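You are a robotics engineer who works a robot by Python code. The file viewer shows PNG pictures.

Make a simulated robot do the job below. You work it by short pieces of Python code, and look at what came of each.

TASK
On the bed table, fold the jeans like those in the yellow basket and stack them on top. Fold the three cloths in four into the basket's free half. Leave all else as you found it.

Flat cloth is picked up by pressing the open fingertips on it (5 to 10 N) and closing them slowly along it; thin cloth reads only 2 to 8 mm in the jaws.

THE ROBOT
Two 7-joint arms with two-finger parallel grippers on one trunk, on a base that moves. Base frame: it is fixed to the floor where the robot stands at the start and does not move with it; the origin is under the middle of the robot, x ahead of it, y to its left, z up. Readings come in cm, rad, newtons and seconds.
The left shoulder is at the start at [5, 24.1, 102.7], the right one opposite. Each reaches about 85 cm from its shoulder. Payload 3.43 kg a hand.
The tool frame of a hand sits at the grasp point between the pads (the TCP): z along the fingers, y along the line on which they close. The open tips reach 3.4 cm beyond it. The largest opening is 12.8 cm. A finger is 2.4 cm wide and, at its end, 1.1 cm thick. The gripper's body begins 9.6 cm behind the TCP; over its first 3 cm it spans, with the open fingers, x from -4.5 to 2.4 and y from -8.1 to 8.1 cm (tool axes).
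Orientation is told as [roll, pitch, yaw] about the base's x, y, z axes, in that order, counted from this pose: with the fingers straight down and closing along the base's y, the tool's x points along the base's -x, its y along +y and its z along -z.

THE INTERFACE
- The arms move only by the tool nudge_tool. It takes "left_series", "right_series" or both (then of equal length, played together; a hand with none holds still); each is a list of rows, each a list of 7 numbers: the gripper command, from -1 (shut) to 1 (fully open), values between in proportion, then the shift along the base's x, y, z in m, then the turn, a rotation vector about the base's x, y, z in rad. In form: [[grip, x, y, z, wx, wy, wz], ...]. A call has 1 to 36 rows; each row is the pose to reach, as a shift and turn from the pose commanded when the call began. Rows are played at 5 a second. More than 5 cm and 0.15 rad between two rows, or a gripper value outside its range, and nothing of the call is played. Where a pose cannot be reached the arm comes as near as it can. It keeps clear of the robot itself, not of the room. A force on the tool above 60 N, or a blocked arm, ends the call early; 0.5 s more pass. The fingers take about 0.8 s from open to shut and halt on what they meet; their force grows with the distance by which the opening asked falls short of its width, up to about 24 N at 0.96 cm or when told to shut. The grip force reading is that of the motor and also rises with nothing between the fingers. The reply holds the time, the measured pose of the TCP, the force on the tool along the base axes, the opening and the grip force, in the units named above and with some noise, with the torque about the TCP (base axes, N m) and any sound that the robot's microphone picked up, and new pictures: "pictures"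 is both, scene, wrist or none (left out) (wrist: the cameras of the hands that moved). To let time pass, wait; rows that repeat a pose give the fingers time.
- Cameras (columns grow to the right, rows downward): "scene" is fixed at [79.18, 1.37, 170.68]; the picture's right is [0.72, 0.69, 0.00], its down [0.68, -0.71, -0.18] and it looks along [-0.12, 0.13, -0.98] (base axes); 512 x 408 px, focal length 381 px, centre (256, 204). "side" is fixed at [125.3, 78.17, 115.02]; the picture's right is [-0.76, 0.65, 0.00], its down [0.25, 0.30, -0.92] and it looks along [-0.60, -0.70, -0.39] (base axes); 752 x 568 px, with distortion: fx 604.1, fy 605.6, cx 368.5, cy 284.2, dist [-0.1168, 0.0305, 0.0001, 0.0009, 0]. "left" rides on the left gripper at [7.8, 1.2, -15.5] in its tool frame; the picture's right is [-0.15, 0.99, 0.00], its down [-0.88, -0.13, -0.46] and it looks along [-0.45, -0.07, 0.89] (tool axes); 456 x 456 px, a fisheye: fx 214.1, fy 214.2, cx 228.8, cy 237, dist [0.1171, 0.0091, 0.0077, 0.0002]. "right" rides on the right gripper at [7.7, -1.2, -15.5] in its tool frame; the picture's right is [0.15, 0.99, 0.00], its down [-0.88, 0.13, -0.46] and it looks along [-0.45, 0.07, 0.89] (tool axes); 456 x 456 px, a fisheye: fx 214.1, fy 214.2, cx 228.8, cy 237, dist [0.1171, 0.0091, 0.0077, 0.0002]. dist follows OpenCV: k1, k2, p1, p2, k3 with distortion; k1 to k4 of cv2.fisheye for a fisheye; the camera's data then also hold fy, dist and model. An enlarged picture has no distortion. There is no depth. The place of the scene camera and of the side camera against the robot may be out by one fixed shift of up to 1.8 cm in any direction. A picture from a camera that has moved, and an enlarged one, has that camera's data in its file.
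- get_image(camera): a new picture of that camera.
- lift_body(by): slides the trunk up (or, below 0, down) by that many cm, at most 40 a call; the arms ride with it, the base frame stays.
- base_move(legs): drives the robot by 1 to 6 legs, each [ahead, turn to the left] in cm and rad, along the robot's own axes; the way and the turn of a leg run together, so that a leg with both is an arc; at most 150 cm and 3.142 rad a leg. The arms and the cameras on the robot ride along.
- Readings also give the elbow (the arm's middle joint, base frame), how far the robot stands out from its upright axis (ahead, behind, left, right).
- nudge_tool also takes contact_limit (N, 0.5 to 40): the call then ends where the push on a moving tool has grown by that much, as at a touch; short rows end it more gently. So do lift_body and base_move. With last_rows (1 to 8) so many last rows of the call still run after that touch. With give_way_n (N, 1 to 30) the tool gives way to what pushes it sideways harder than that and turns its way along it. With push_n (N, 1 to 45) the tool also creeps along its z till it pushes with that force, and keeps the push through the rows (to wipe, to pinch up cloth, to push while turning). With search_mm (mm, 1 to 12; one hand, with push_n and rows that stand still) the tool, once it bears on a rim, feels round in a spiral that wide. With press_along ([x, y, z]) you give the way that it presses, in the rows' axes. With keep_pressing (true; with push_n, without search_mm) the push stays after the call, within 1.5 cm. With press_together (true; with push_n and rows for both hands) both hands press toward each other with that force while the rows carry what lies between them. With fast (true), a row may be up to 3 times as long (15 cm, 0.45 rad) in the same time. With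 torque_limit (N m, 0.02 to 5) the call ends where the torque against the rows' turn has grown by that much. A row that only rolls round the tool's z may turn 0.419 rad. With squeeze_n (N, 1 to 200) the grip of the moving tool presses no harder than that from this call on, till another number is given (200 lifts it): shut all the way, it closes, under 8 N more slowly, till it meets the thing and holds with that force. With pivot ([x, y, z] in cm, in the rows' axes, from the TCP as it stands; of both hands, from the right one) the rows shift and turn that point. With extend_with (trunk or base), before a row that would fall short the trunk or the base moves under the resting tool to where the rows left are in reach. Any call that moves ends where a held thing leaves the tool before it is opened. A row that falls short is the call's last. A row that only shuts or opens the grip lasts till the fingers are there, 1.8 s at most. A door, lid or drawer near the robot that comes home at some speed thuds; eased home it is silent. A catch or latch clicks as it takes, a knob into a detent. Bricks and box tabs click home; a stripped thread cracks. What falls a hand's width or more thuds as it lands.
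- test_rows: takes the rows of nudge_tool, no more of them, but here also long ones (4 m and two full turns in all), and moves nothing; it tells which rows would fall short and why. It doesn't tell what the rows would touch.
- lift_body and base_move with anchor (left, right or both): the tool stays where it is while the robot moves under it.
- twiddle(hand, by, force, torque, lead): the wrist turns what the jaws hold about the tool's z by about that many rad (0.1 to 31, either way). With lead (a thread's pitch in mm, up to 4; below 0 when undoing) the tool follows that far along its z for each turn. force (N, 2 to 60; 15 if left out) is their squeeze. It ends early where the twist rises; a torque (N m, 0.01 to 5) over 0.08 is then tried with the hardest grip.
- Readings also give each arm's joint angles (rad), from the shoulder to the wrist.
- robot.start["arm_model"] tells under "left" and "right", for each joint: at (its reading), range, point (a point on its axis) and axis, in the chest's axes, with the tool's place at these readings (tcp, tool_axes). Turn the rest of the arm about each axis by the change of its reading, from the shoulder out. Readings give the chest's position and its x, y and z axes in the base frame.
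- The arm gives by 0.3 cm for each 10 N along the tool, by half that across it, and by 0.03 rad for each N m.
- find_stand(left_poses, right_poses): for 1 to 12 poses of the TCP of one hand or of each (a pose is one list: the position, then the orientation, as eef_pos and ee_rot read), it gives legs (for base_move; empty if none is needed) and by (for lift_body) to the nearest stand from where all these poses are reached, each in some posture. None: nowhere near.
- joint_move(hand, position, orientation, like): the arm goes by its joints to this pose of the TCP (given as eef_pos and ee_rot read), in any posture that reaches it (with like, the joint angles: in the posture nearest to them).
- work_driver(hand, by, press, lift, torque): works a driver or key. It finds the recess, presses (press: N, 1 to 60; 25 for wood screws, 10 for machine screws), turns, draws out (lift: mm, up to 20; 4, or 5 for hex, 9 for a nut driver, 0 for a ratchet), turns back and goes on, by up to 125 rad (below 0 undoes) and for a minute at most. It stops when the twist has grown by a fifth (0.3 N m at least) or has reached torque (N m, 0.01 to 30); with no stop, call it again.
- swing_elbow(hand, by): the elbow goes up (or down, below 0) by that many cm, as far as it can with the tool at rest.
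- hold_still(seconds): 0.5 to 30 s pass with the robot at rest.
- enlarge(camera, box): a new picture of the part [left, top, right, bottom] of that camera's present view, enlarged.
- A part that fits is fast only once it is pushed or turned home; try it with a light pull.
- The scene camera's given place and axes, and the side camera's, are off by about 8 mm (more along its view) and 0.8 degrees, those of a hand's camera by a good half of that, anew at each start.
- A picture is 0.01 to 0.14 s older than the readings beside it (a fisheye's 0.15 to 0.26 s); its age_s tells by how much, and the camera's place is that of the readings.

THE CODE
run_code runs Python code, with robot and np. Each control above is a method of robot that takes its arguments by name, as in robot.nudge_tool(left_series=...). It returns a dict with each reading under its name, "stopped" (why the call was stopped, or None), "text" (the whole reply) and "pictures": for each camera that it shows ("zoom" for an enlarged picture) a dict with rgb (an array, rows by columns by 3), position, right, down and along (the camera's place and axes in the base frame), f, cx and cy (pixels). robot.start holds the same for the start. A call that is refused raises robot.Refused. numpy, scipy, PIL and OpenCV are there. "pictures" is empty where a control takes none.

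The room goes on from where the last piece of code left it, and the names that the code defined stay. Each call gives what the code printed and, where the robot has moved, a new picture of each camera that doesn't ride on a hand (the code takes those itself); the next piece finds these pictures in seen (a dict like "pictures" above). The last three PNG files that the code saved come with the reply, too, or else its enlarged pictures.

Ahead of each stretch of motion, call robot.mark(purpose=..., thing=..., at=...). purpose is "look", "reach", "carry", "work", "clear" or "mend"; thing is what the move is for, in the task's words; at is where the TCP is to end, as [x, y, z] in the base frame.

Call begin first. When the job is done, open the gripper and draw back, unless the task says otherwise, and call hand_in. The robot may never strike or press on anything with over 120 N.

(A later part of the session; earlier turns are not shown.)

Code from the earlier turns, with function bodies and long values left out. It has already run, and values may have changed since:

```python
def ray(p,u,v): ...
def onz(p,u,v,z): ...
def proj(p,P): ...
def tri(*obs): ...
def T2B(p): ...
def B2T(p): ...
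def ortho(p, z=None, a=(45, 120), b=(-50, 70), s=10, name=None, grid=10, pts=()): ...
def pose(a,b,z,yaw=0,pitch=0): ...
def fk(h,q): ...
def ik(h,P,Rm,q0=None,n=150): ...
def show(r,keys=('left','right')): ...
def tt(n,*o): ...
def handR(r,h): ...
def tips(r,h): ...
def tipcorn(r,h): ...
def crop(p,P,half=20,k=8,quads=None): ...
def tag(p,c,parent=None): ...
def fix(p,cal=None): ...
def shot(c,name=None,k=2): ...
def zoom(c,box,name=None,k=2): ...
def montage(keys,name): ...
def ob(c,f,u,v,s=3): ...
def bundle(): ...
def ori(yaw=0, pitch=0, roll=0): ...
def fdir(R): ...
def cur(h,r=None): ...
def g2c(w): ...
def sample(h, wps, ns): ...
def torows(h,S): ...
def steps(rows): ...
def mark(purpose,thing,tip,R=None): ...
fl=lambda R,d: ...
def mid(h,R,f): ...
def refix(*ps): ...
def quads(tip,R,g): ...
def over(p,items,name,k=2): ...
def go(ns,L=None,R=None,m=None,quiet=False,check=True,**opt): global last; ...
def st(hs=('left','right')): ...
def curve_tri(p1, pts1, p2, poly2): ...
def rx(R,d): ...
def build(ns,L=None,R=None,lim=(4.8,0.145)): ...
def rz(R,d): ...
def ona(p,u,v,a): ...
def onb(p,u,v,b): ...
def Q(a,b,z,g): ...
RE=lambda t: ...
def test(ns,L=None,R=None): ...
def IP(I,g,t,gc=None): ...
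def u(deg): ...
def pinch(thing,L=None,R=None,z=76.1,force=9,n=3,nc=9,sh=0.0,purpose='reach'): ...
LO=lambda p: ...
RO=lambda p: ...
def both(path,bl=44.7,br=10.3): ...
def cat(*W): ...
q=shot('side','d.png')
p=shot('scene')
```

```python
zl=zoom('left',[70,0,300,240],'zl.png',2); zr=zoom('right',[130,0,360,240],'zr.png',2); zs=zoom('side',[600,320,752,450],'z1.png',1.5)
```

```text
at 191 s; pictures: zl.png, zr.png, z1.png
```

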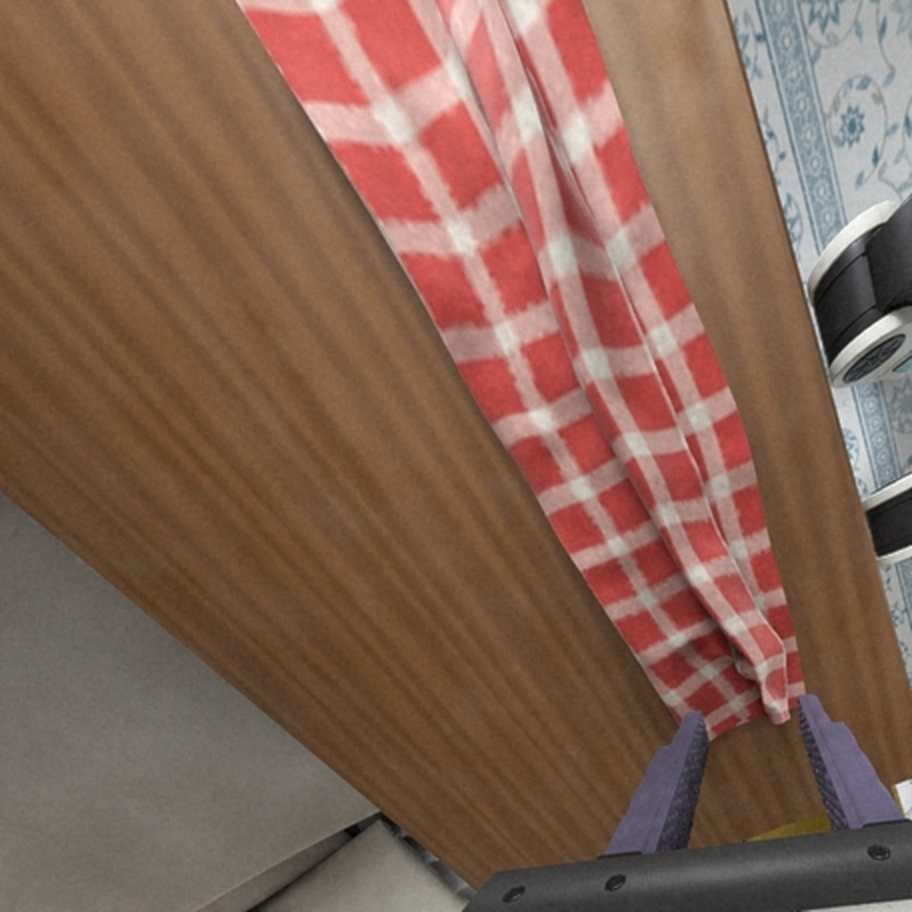

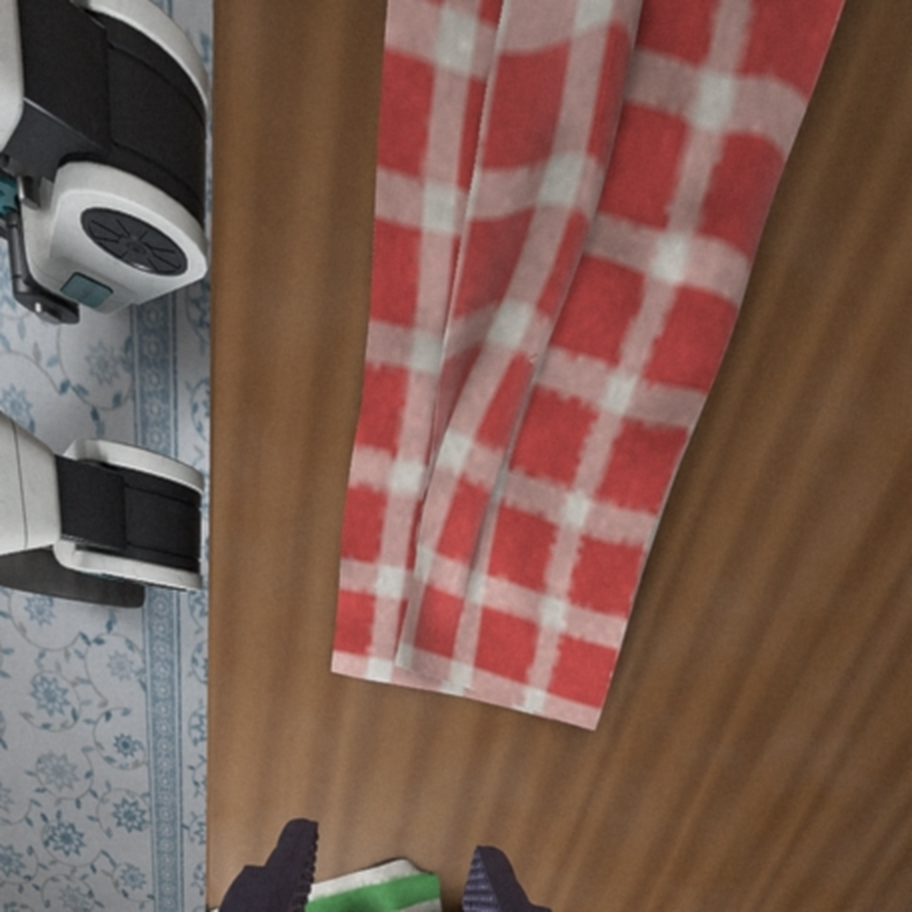

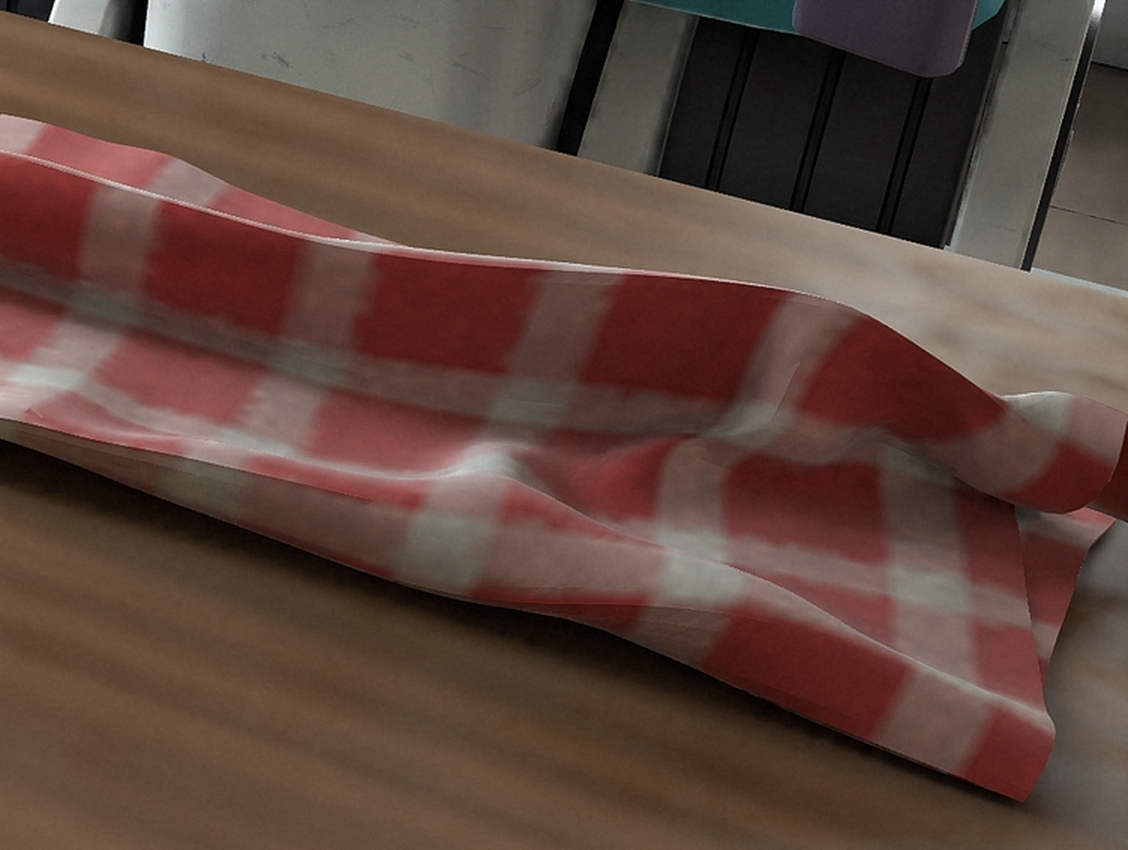

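```python
go([8,3],L=[((73.8,27.5,81.5),ori(0),10),((73.6,27.5,76.5),ori(0),10)],m=('work','red checked cloth'),quiet=True)
go([7,3],L=[((65.5,27.5,76.4),ori(0),10),((66.5,27.3,81),ori(0),7)],m=('work','red checked cloth'))
z1=zoom('side',[400,270,752,470],'z1.png',2); l=shot('left','l.png'); zr=zoom('right',[130,0,360,240],'zr.png',2)
```

```text
t 196.7 stopped: None chest z 102.66
  left tip [66.53 27.37 81.03] ypr [-0.1  0.2  0. ] F [-1.24  0.02  1.3 ] gap 7.05 gf 0.1 q [ 1.87  0.25 -1.74  1.72  1.84 -1.44  1.45] elb [ 60.84  56.68 111.5 ]
at 197 s; pictures: scene, side, z1.png, l.png, zr.png
```

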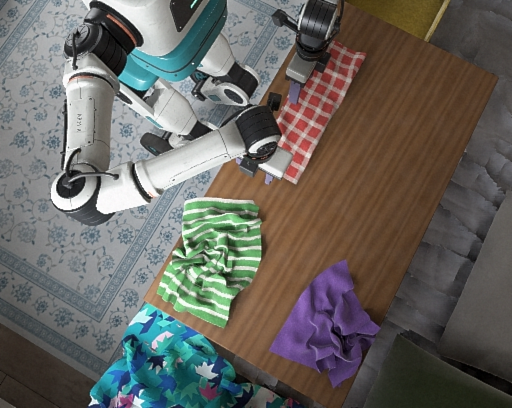

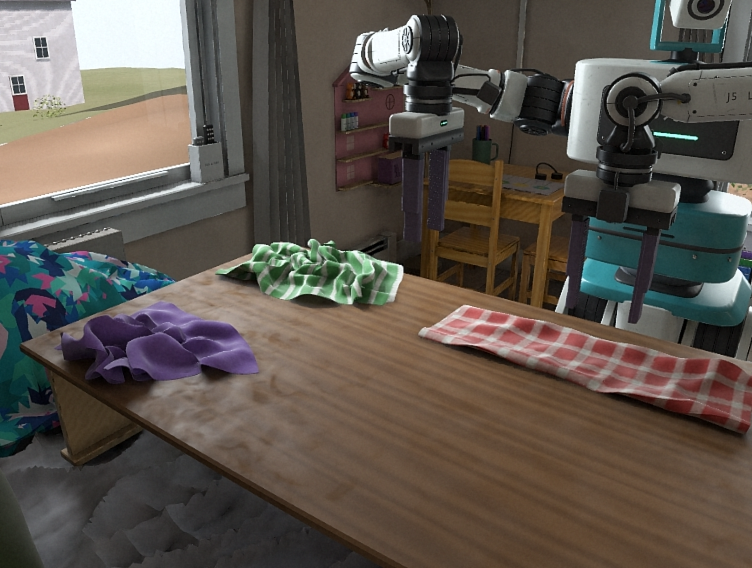

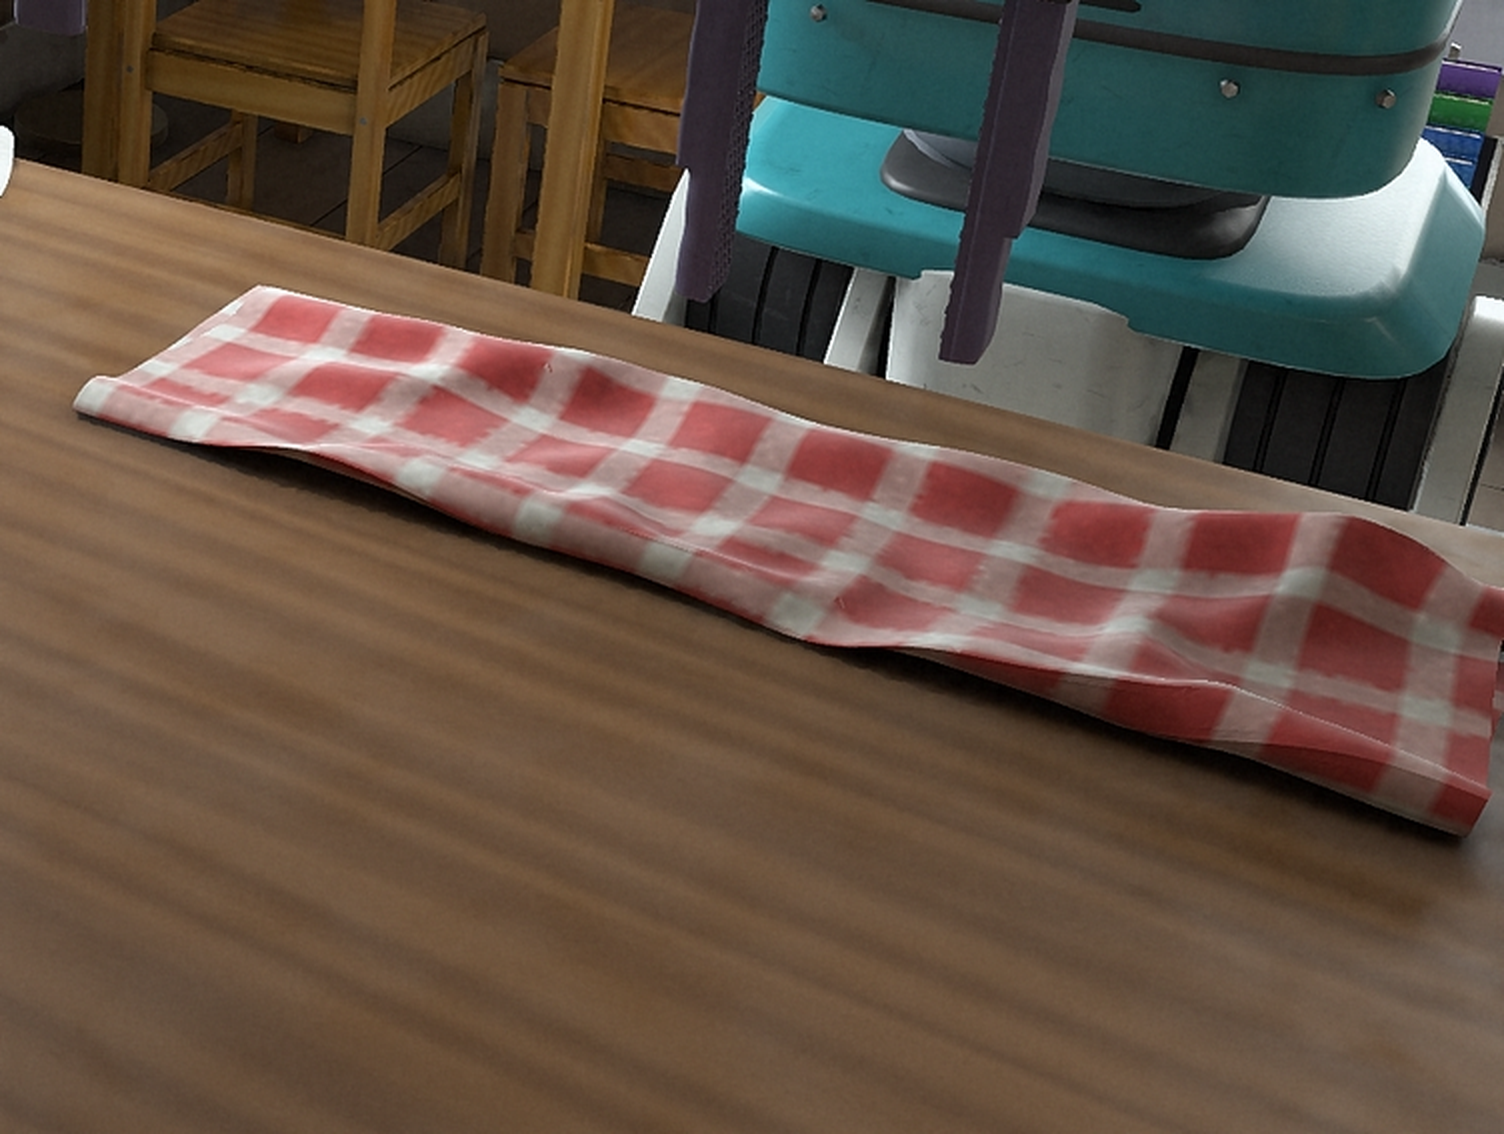

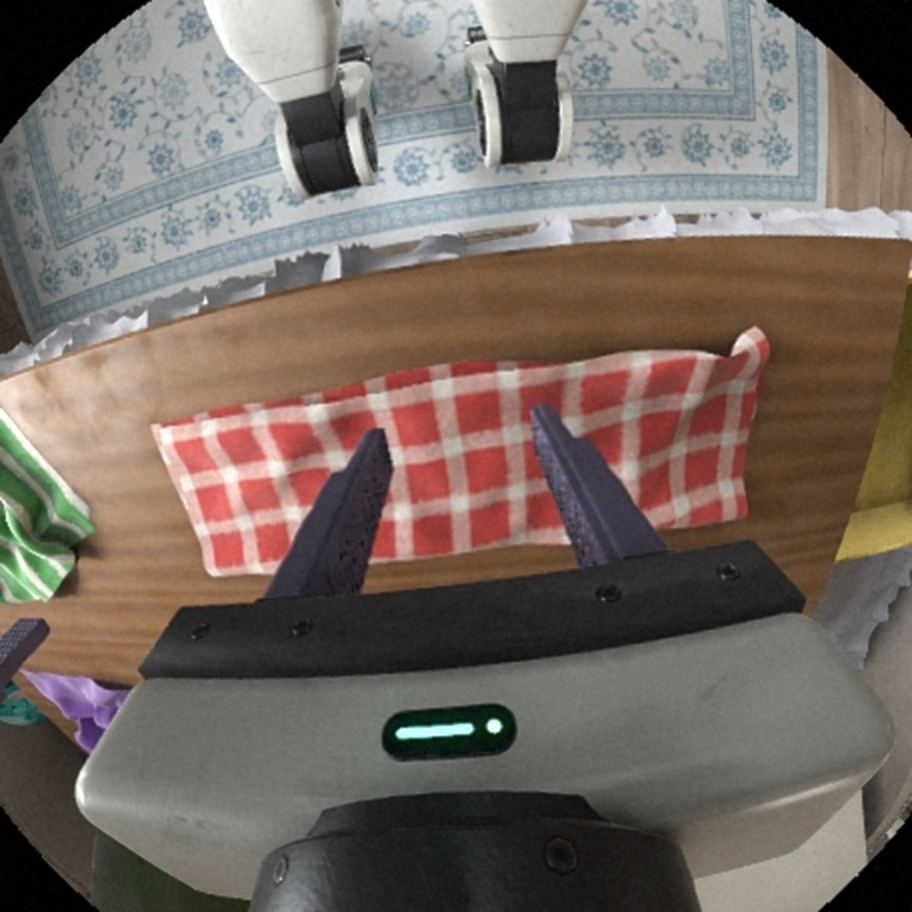

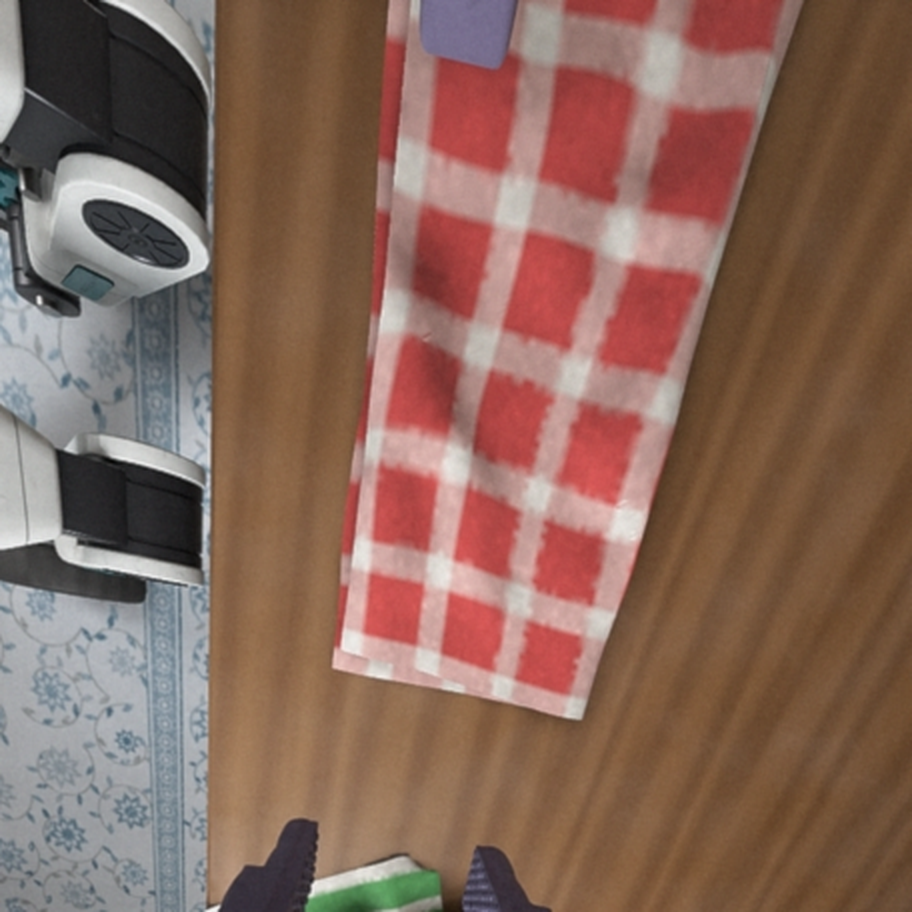

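```python
zl=zoom('left',[310,140,400,230],'zl.png',2); zl2=zoom('left',[65,190,155,280],'zl2.png',2); zs=zoom('side',[410,290,510,360],'z1.png',1.5)
```

```text
at 197 s; pictures: zl.png, zl2.png, z1.png
```

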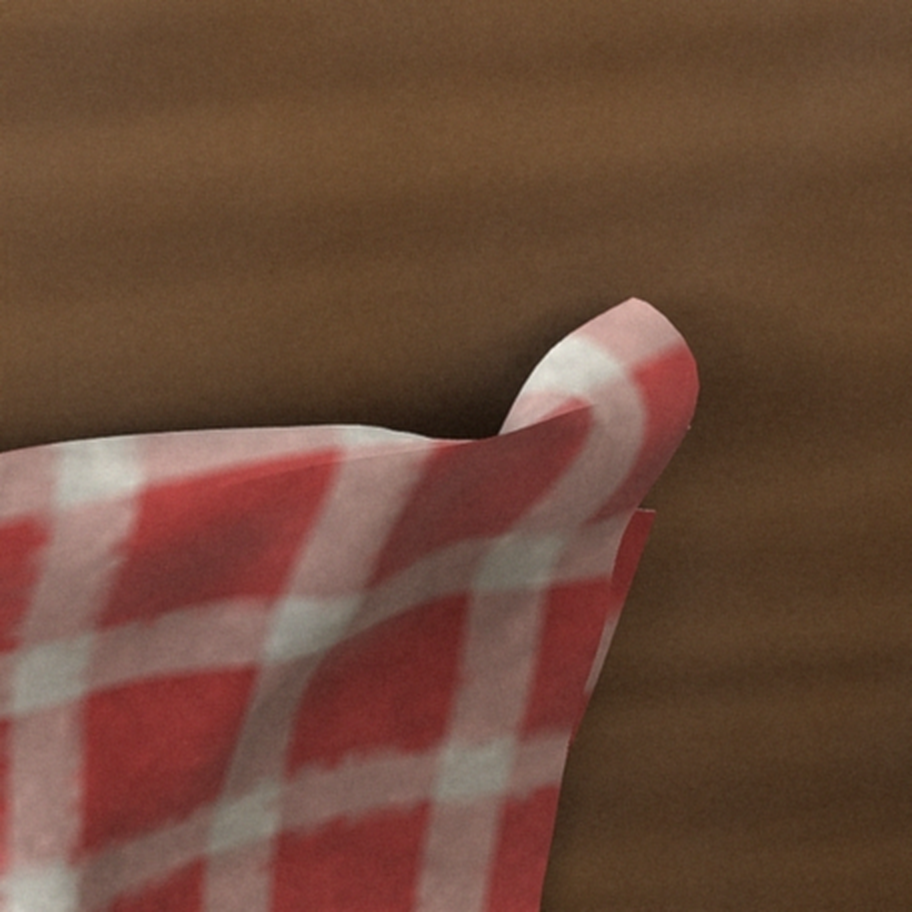

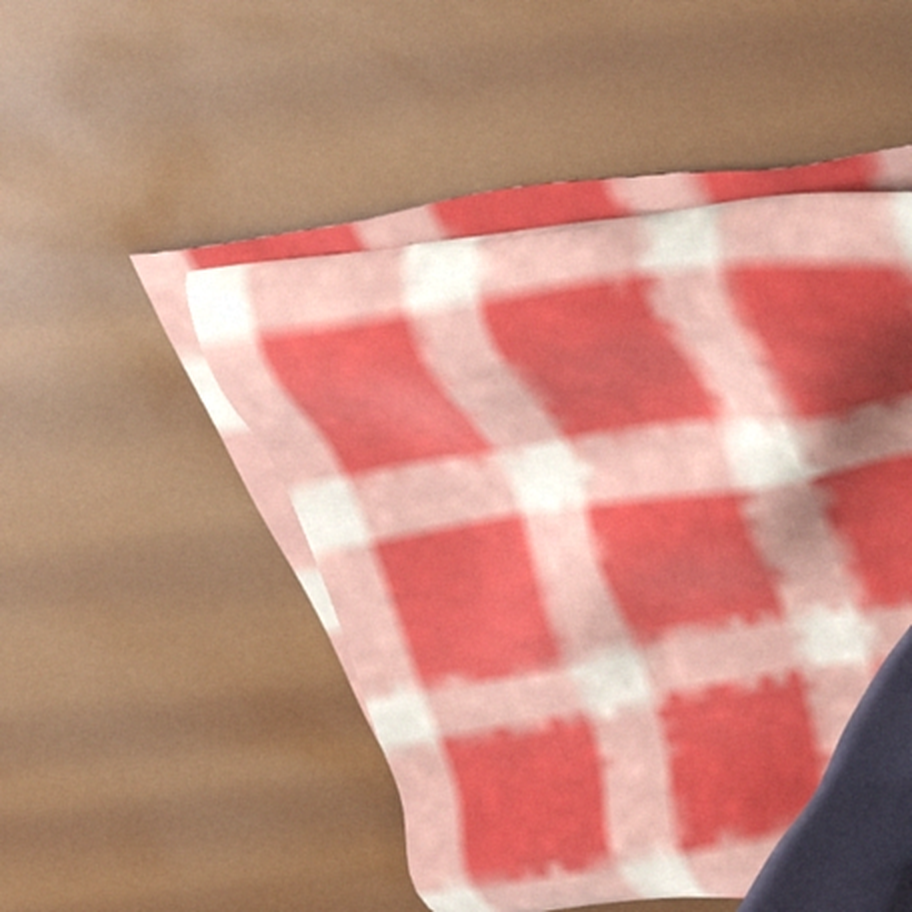

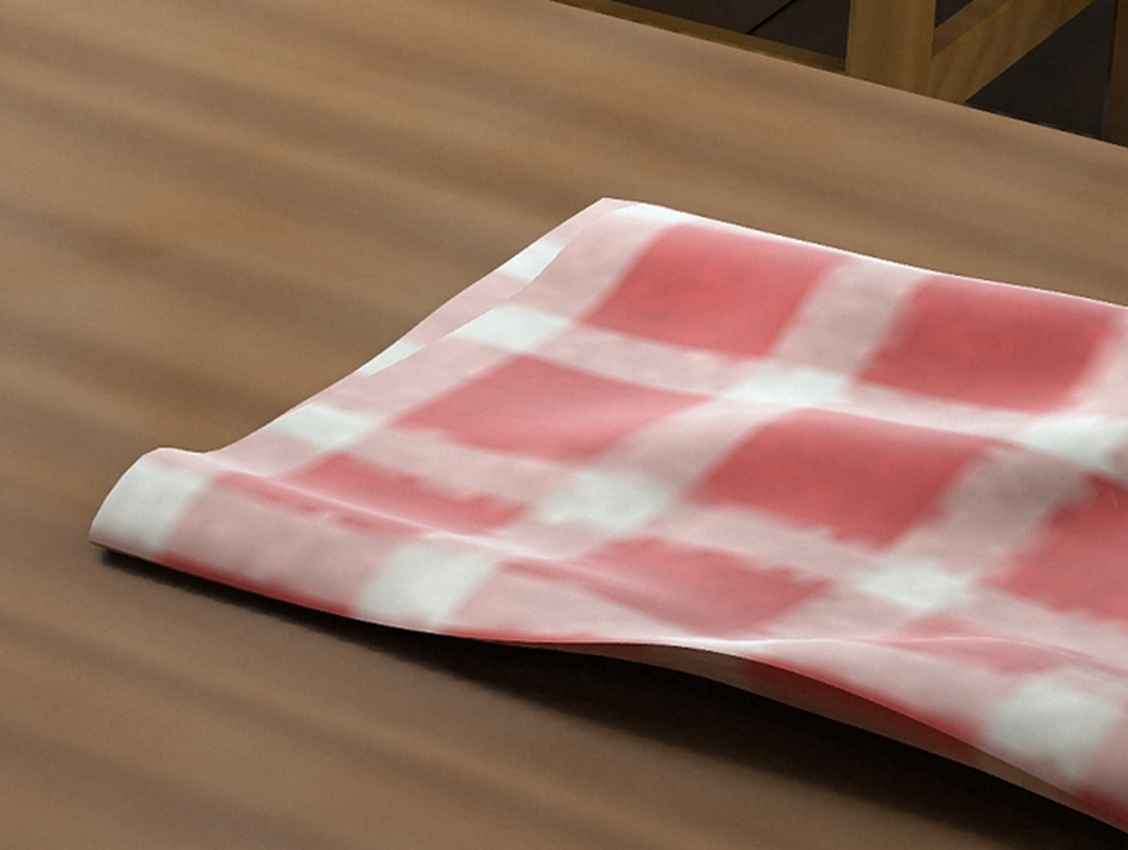

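```python
zlA=zl; zl2A=zl2; zsA=zs
for z in (75.7,76.7,77.7): print(z,B2T(onz(zl,632/2,298/2,z)),B2T(onz(zl,655/2,511/2,z)),B2T(onz(zl2,188/2,272/2,z)),B2T(onz(zl2,131/2,255/2,z)))
go([4,7],L=[((66,34,82),ori(30),6),((64.3,45.6,80.5),LO(0),5)],R=[((67.6,4,85),RO(0),5.5),((66.5,8.4,80.5),RO(0),5)],m=('mend','red checked cloth'))
zl=zoom('left',[170,130,290,250],'zl.png',2); zr=zoom('right',[170,130,290,250],'zr.png',2)
```

```text
75.7 [63.78 46.35 75.7 ] [67.1  47.37 75.7 ] [64.56  7.2  75.7 ] [64.17  6.49 75.7 ]
76.7 [63.56 45.62 76.7 ] [66.75 46.6  76.7 ] [64.31  8.06 76.7 ] [63.94  7.38 76.7 ]
77.7 [63.35 44.89 77.7 ] [66.41 45.83 77.7 ] [64.07  8.93 77.7 ] [63.71  8.27 77.7 ]
t 199.7 stopped: None chest z 102.59
  left tip [64.35 45.57 80.45] ypr [90.2 -0.  -0.2] F [ 0.58 -1.3   0.9 ] gap 4.93 gf 0.1 q [ 2.05  0.83 -1.96  2.11  1.83 -1.39  2.79] elb [ 52.09  72.69 112.3 ]
  right tip [66.51  8.4  80.47] ypr [-90.2   0.1   0.2] F [-0.55  0.66 -0.1 ] gap 4.93 gf 0.2 q [ 1.88  0.8  -1.78  1.99 -1.37  1.5  -0.42] elb [ 52.21 -18.03 109.2 ]
at 200 s; pictures: scene, side, zl.png, zr.png
```

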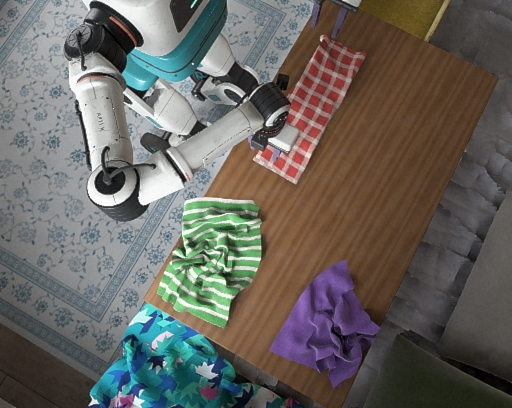

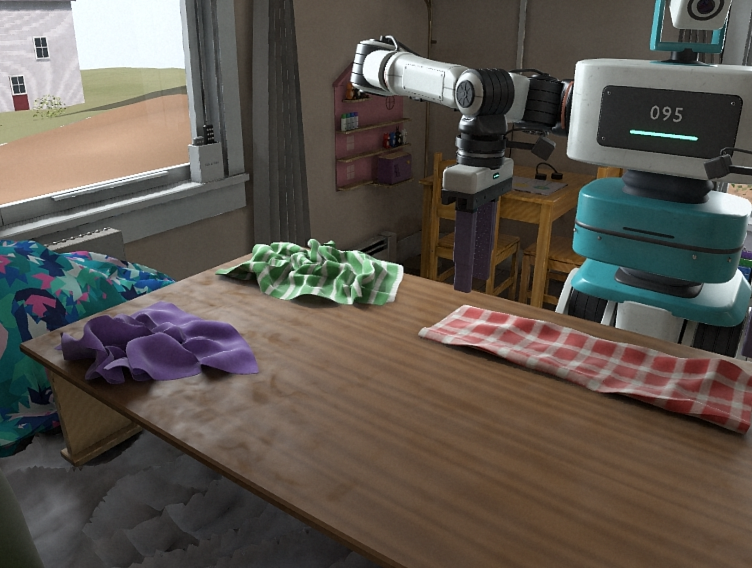

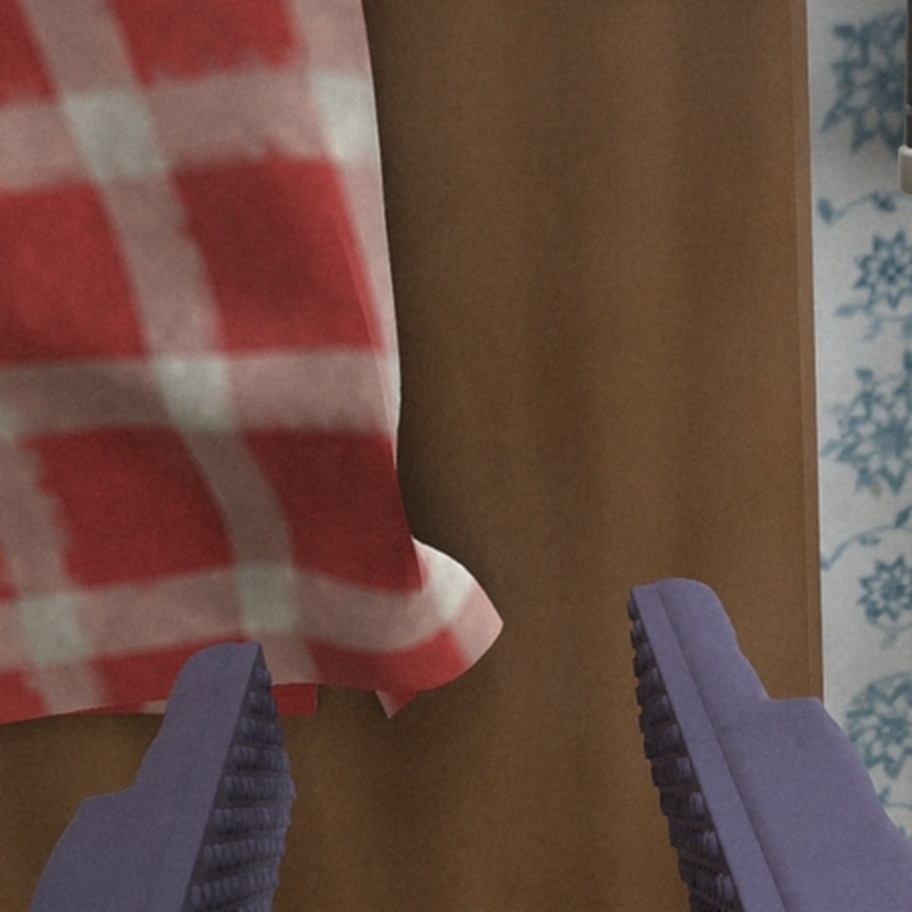

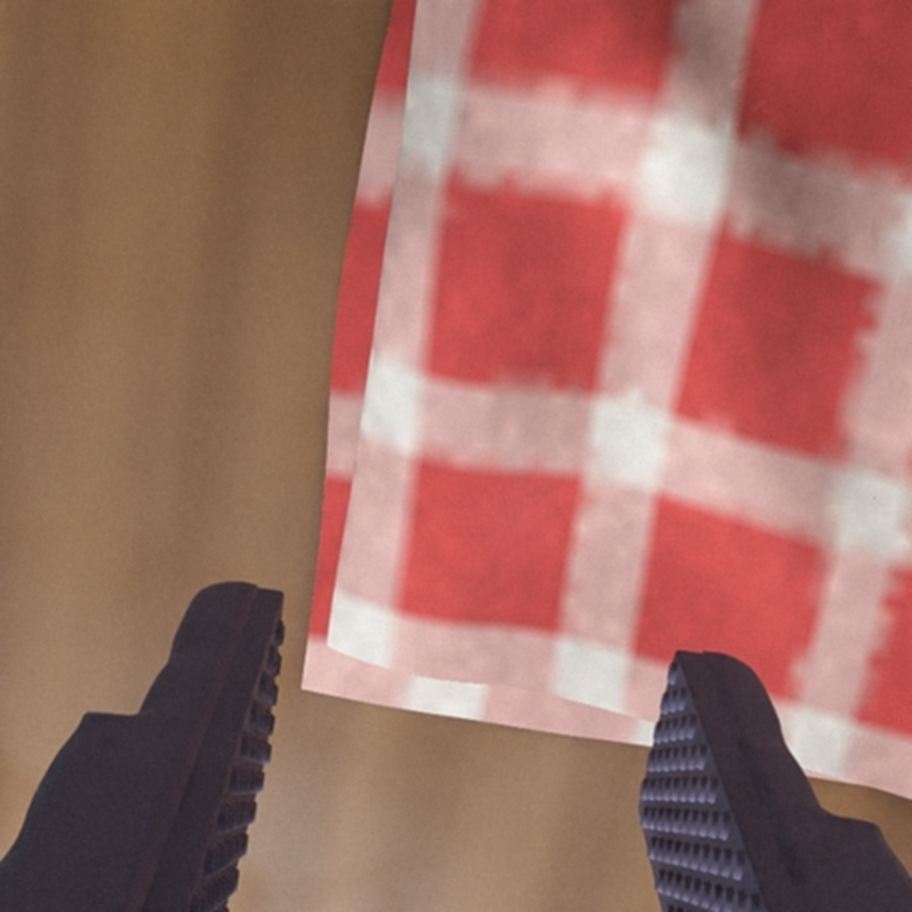

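```python
tt('tab tip',(zlA,632/2,298/2),(zl,503/2,624/2))
tt('tab x7',(zlA,570/2,370/2),(zl,445/2,585/2))
tt('L x6',(zlA,517/2,562/2),(zl,268/2,602/2))
tt('L x6b',(zlA,312/2,625/2),(zl,195/2,390/2))
tt('L lower corner',(zlA,655/2,511/2),(zl,317/2,714/2))
tt('L upper corner',(zlA,691/2,428/2),(zl,390/2,717/2))
tt('R hem corner',(zl2A,188/2,272/2),(zr,328/2,645/2))
tt('R x7b',(zl2A,443/2,278/2),(zr,392/2,408/2))
tt('R x7c',(zl2A,680/2,238/2),(zr,432/2,128/2))
tt('R x6b',(zl2A,545/2,477/2),(zr,630/2,440/2))
tt('R lower corner',(zl2A,131/2,255/2),(zr,303/2,689/2))
```

```text
tab tip [63.64 46.22 75.96] [0.1, 0.1]
tab x7 [64.48 45.33 76.22] [0.1, 0.1]
L x6 [67.45 45.31 75.86] [0.11, 0.11]
L x6b [67.65 41.6  76.88] [0.07, 0.07]
L lower corner [67.06 47.53 75.57] [0.1, 0.1]
L upper corner [65.8  47.74 75.65] [0.1, 0.1]
R hem corner [64.48  7.14 75.7 ] [0.1, 0.1]
R x7b [65.04 11.15 76.05] [0.12, 0.12]
R x7c [65.03 14.96 76.1 ] [0.05, 0.05]
R x6b [68.64 11.1  75.73] [0.07, 0.07]
R lower corner [64.15  6.21 75.46] [0.1, 0.1]
at 200 s; pictures: none, as the robot has not moved
```

```python
go([4,1],L=[((64.5,45.6,75.72),LO(0),3.8),(None,None,None)],R=[((65.6,9.4,75.97),RO(0),4.2),(None,None,None)],m=('mend','red checked cloth'))
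zr=zoom('right',[170,150,290,270],'zr.png',2);zl=zoom('left',[170,150,290,270],'zl.png',2)
```

```text
t 201.0 stopped: None chest z 102.64
  left tip [64.43 45.54 75.8 ] ypr [89.9 -0.  -0.2] F [-0.38 -1.04  1.8 ] gap 3.77 gf 0.3 q [ 1.96  0.82 -2.01  2.12  1.72 -1.31  2.81] elb [ 53.15  72.41 110.3 ]
  right tip [65.57  9.41 75.95] ypr [-89.7  -0.3  -0.2] F [-0.46 -0.19  0.8 ] gap 4.23 gf 0.2 q [ 1.81  0.78 -1.84  2.03 -1.46  1.4  -0.38] elb [ 53.04 -17.63 107.7 ]
at 201 s; pictures: scene, side, zr.png, zl.png
```

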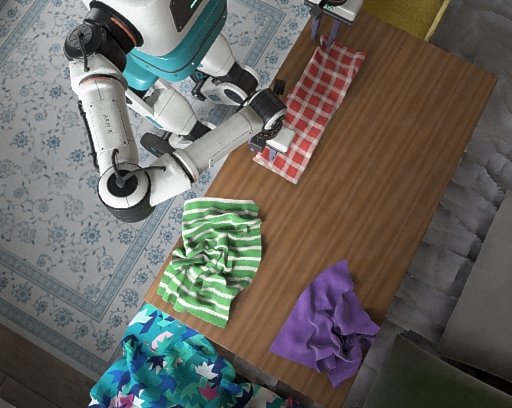

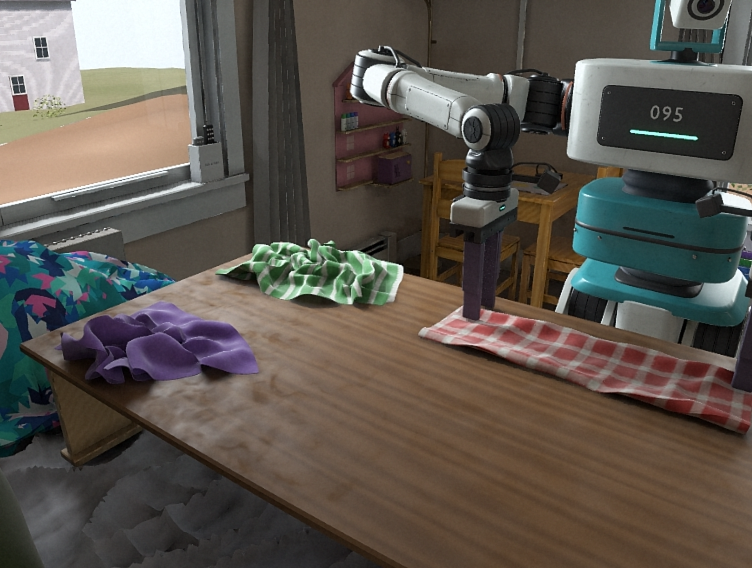

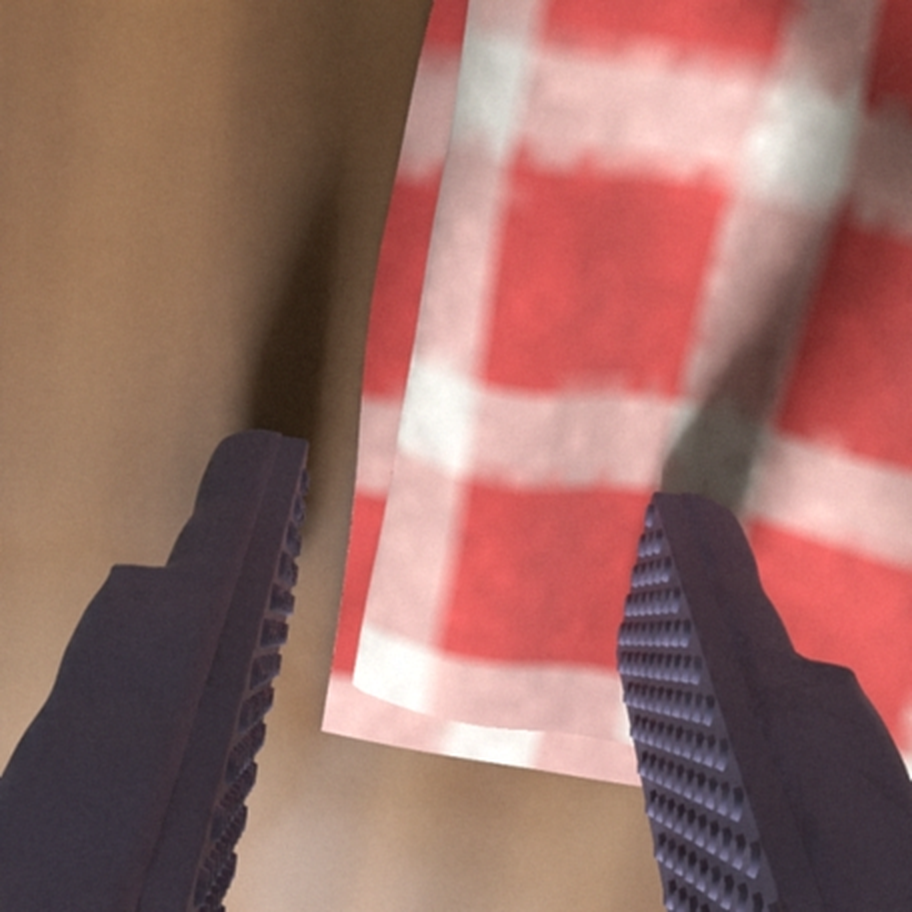

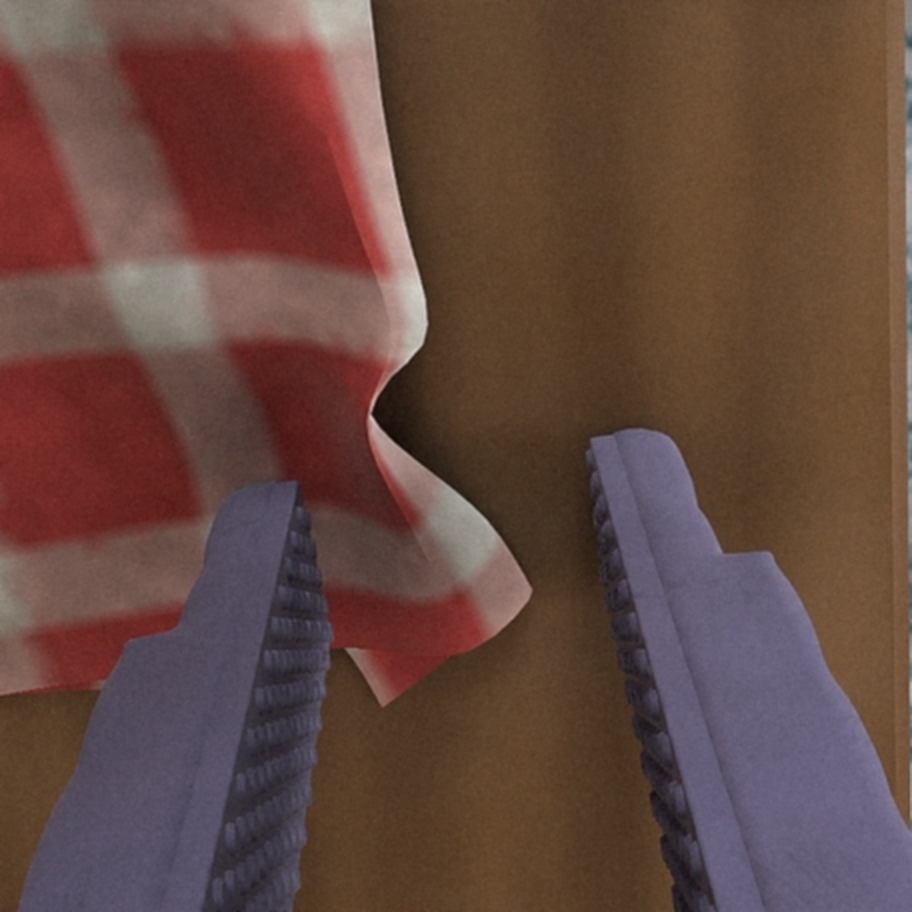

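```python
go([8,2],L=[((66.1,45.55,75.74),LO(0),0),(None,None,0)],R=[((67.4,9.4,75.95),RO(0),0),(None,None,0)],m=('mend','red checked cloth'))
zr=zoom('right',[170,150,290,270],'zr.png',2);zl=zoom('left',[170,150,290,270],'zl.png',2); zs=zoom('side',[430,280,530,350],'z1.png',1.5)
```

```text
t 203.0 stopped: None chest z 102.73
  left tip [66.09 45.59 75.81] ypr [89.7 -0.1  0.6] F [-0.59 -0.26  3.1 ] gap 0.23 gf 23.7 q [ 1.95  0.79 -2.02  2.04  1.74 -1.31  2.75] elb [ 53.72  71.84 110.4 ]
  right tip [67.41  9.36 76.02] ypr [-90.1  -0.    0. ] F [-1.09  1.33  0.6 ] gap 0.2 gf 23.9 q [ 1.8   0.75 -1.84  1.96 -1.46  1.41 -0.41] elb [ 53.64 -16.96 107.6 ]
at 203 s; pictures: scene, side, zr.png, zl.png, z1.png
```

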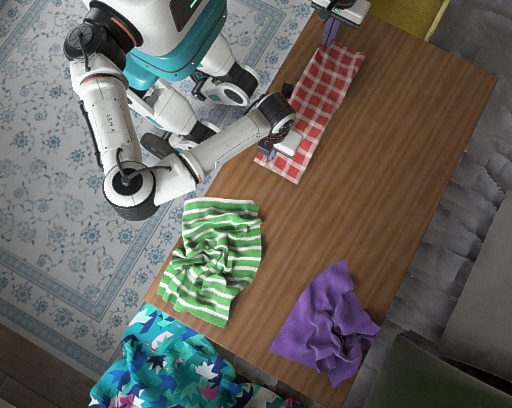

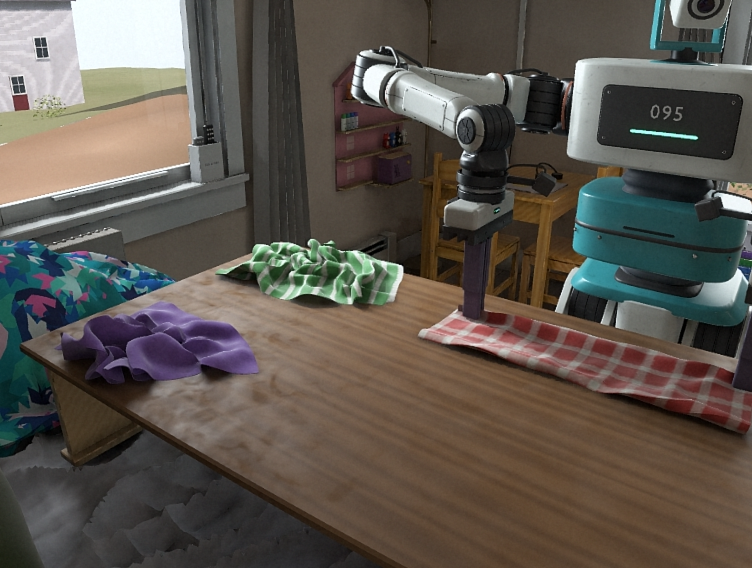

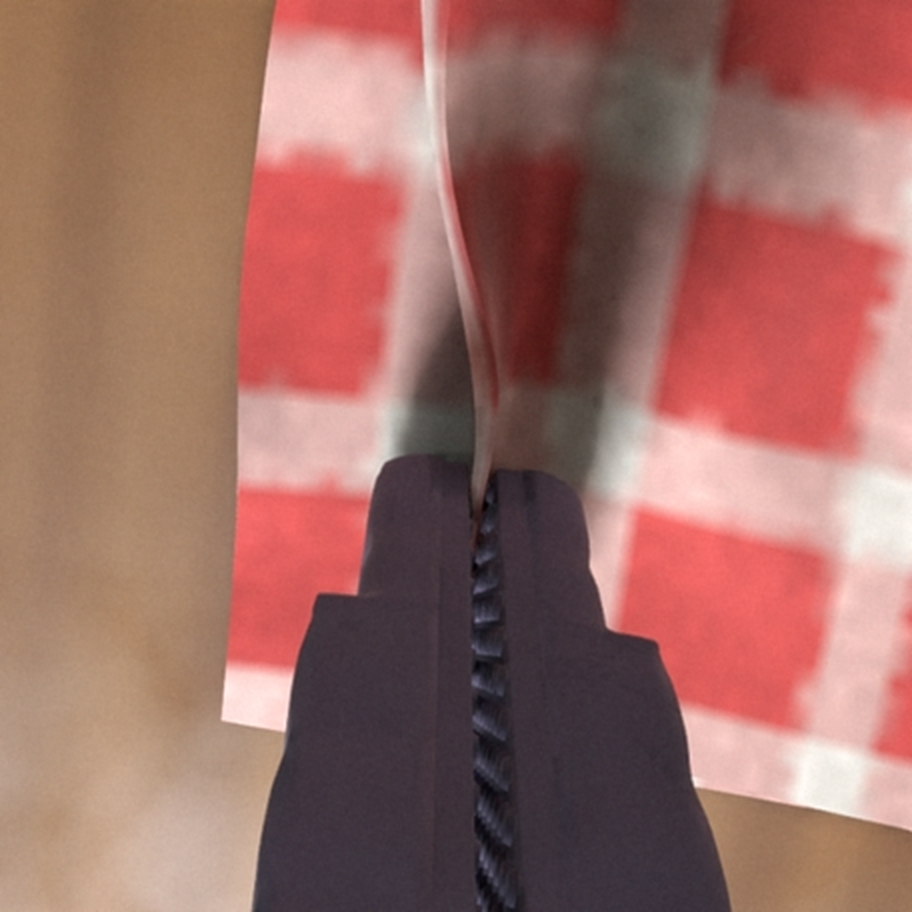

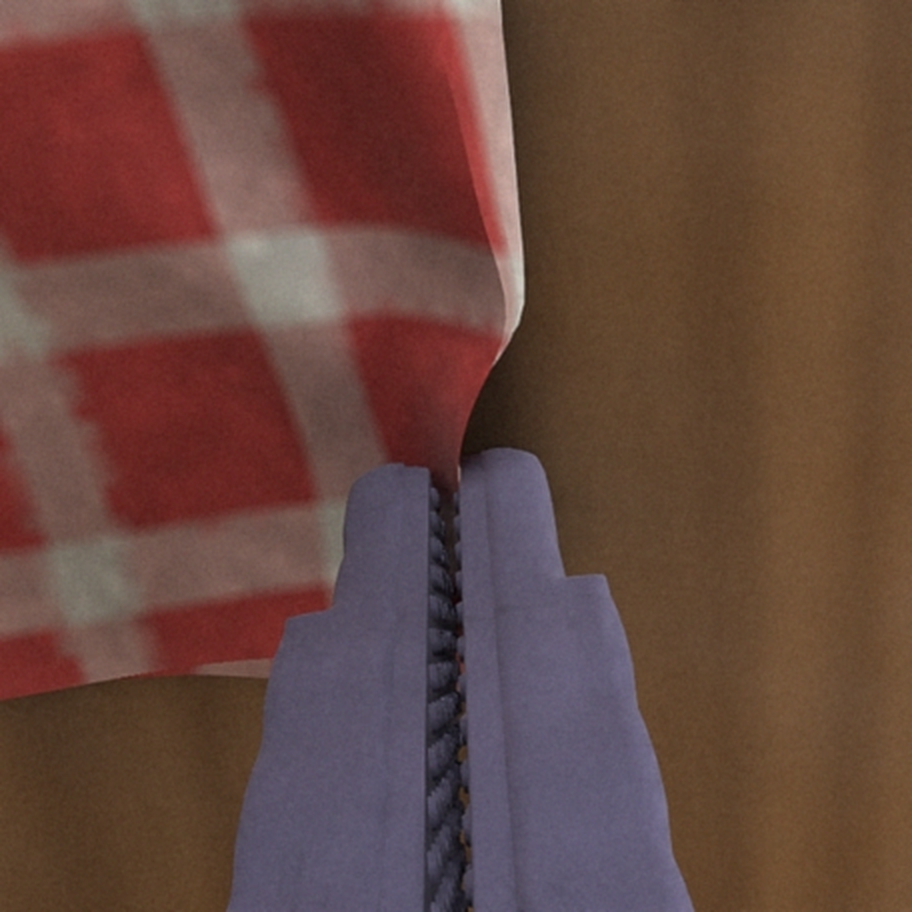

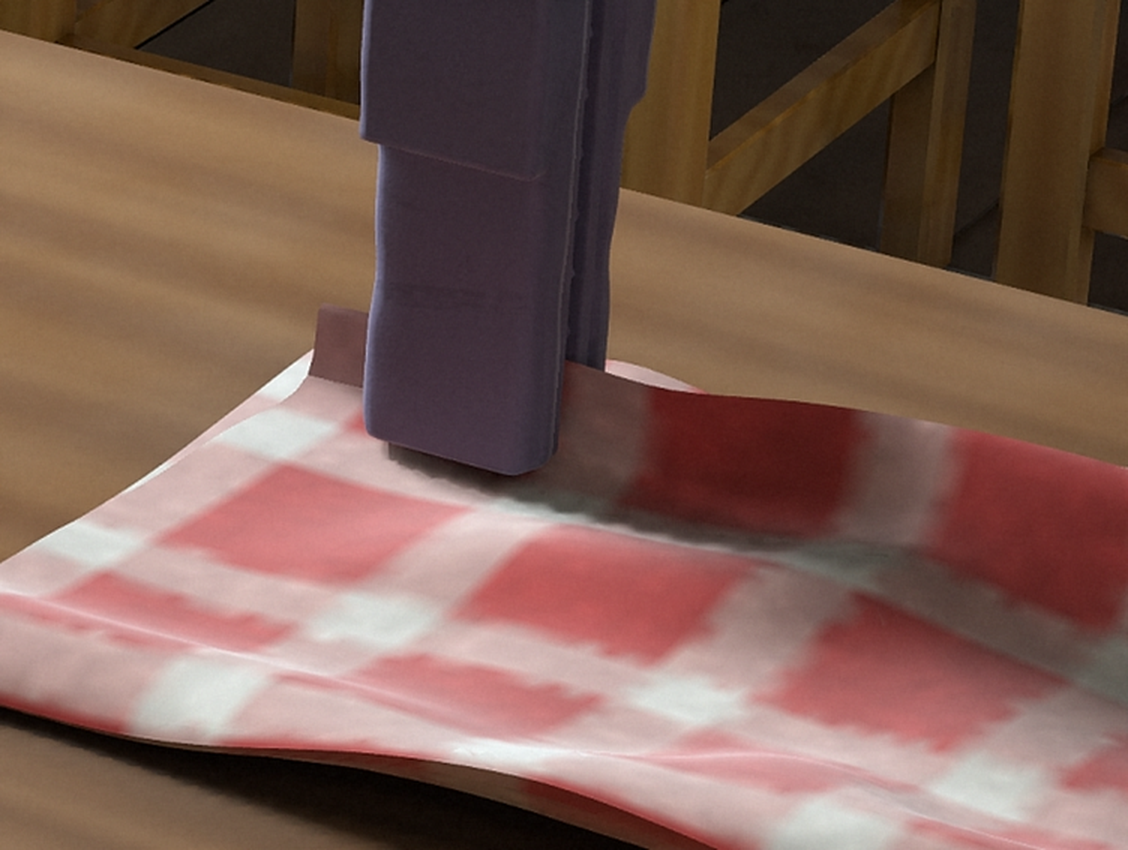

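```python
go([3,3,3,3],L=[((71.5,45.5,82),LO(0),0),((79.5,45.4,84.5),LO(0),0),((86.5,45.3,81),LO(2),0),((89.3,45.3,76.9),LO(4),0)],R=[((72,9.2,81.5),RO(0),0),((78.5,9.0,84),RO(0),0),((84.8,9.0,81),RO(0),0),((87.6,9.0,76.9),RO(0),0)],m=('mend','red checked cloth'))
z1=zoom('side',[370,280,752,500],'z1.png',2);p=shot('scene'); ortho(p,z=75.7,a=(55,100),b=(-5,62),s=14,grid=5,name='o.png')
```

```text
t 205.9 stopped: None chest z 102.66
  left tip [89.35 45.27 76.76] ypr [90.3  0.1 -4.2] F [-0.11 -0.8   1.1 ] gap 0.23 gf 24.1 q [ 1.75  0.34 -1.93  0.94  1.84 -1.37  2.15] elb [ 61.18  59.49 107.2 ]
  right tip [87.65  9.09 77.08] ypr [-90.1   0.3   0.2] F [-0.33  2.26  5.3 ] gap 0.2 gf 23.8 q [ 1.67  0.28 -1.76  0.84 -1.39  1.51 -1.05] elb [ 60.62  -4.03 105.4 ]
at 206 s; pictures: scene, side, z1.png, o.png
```

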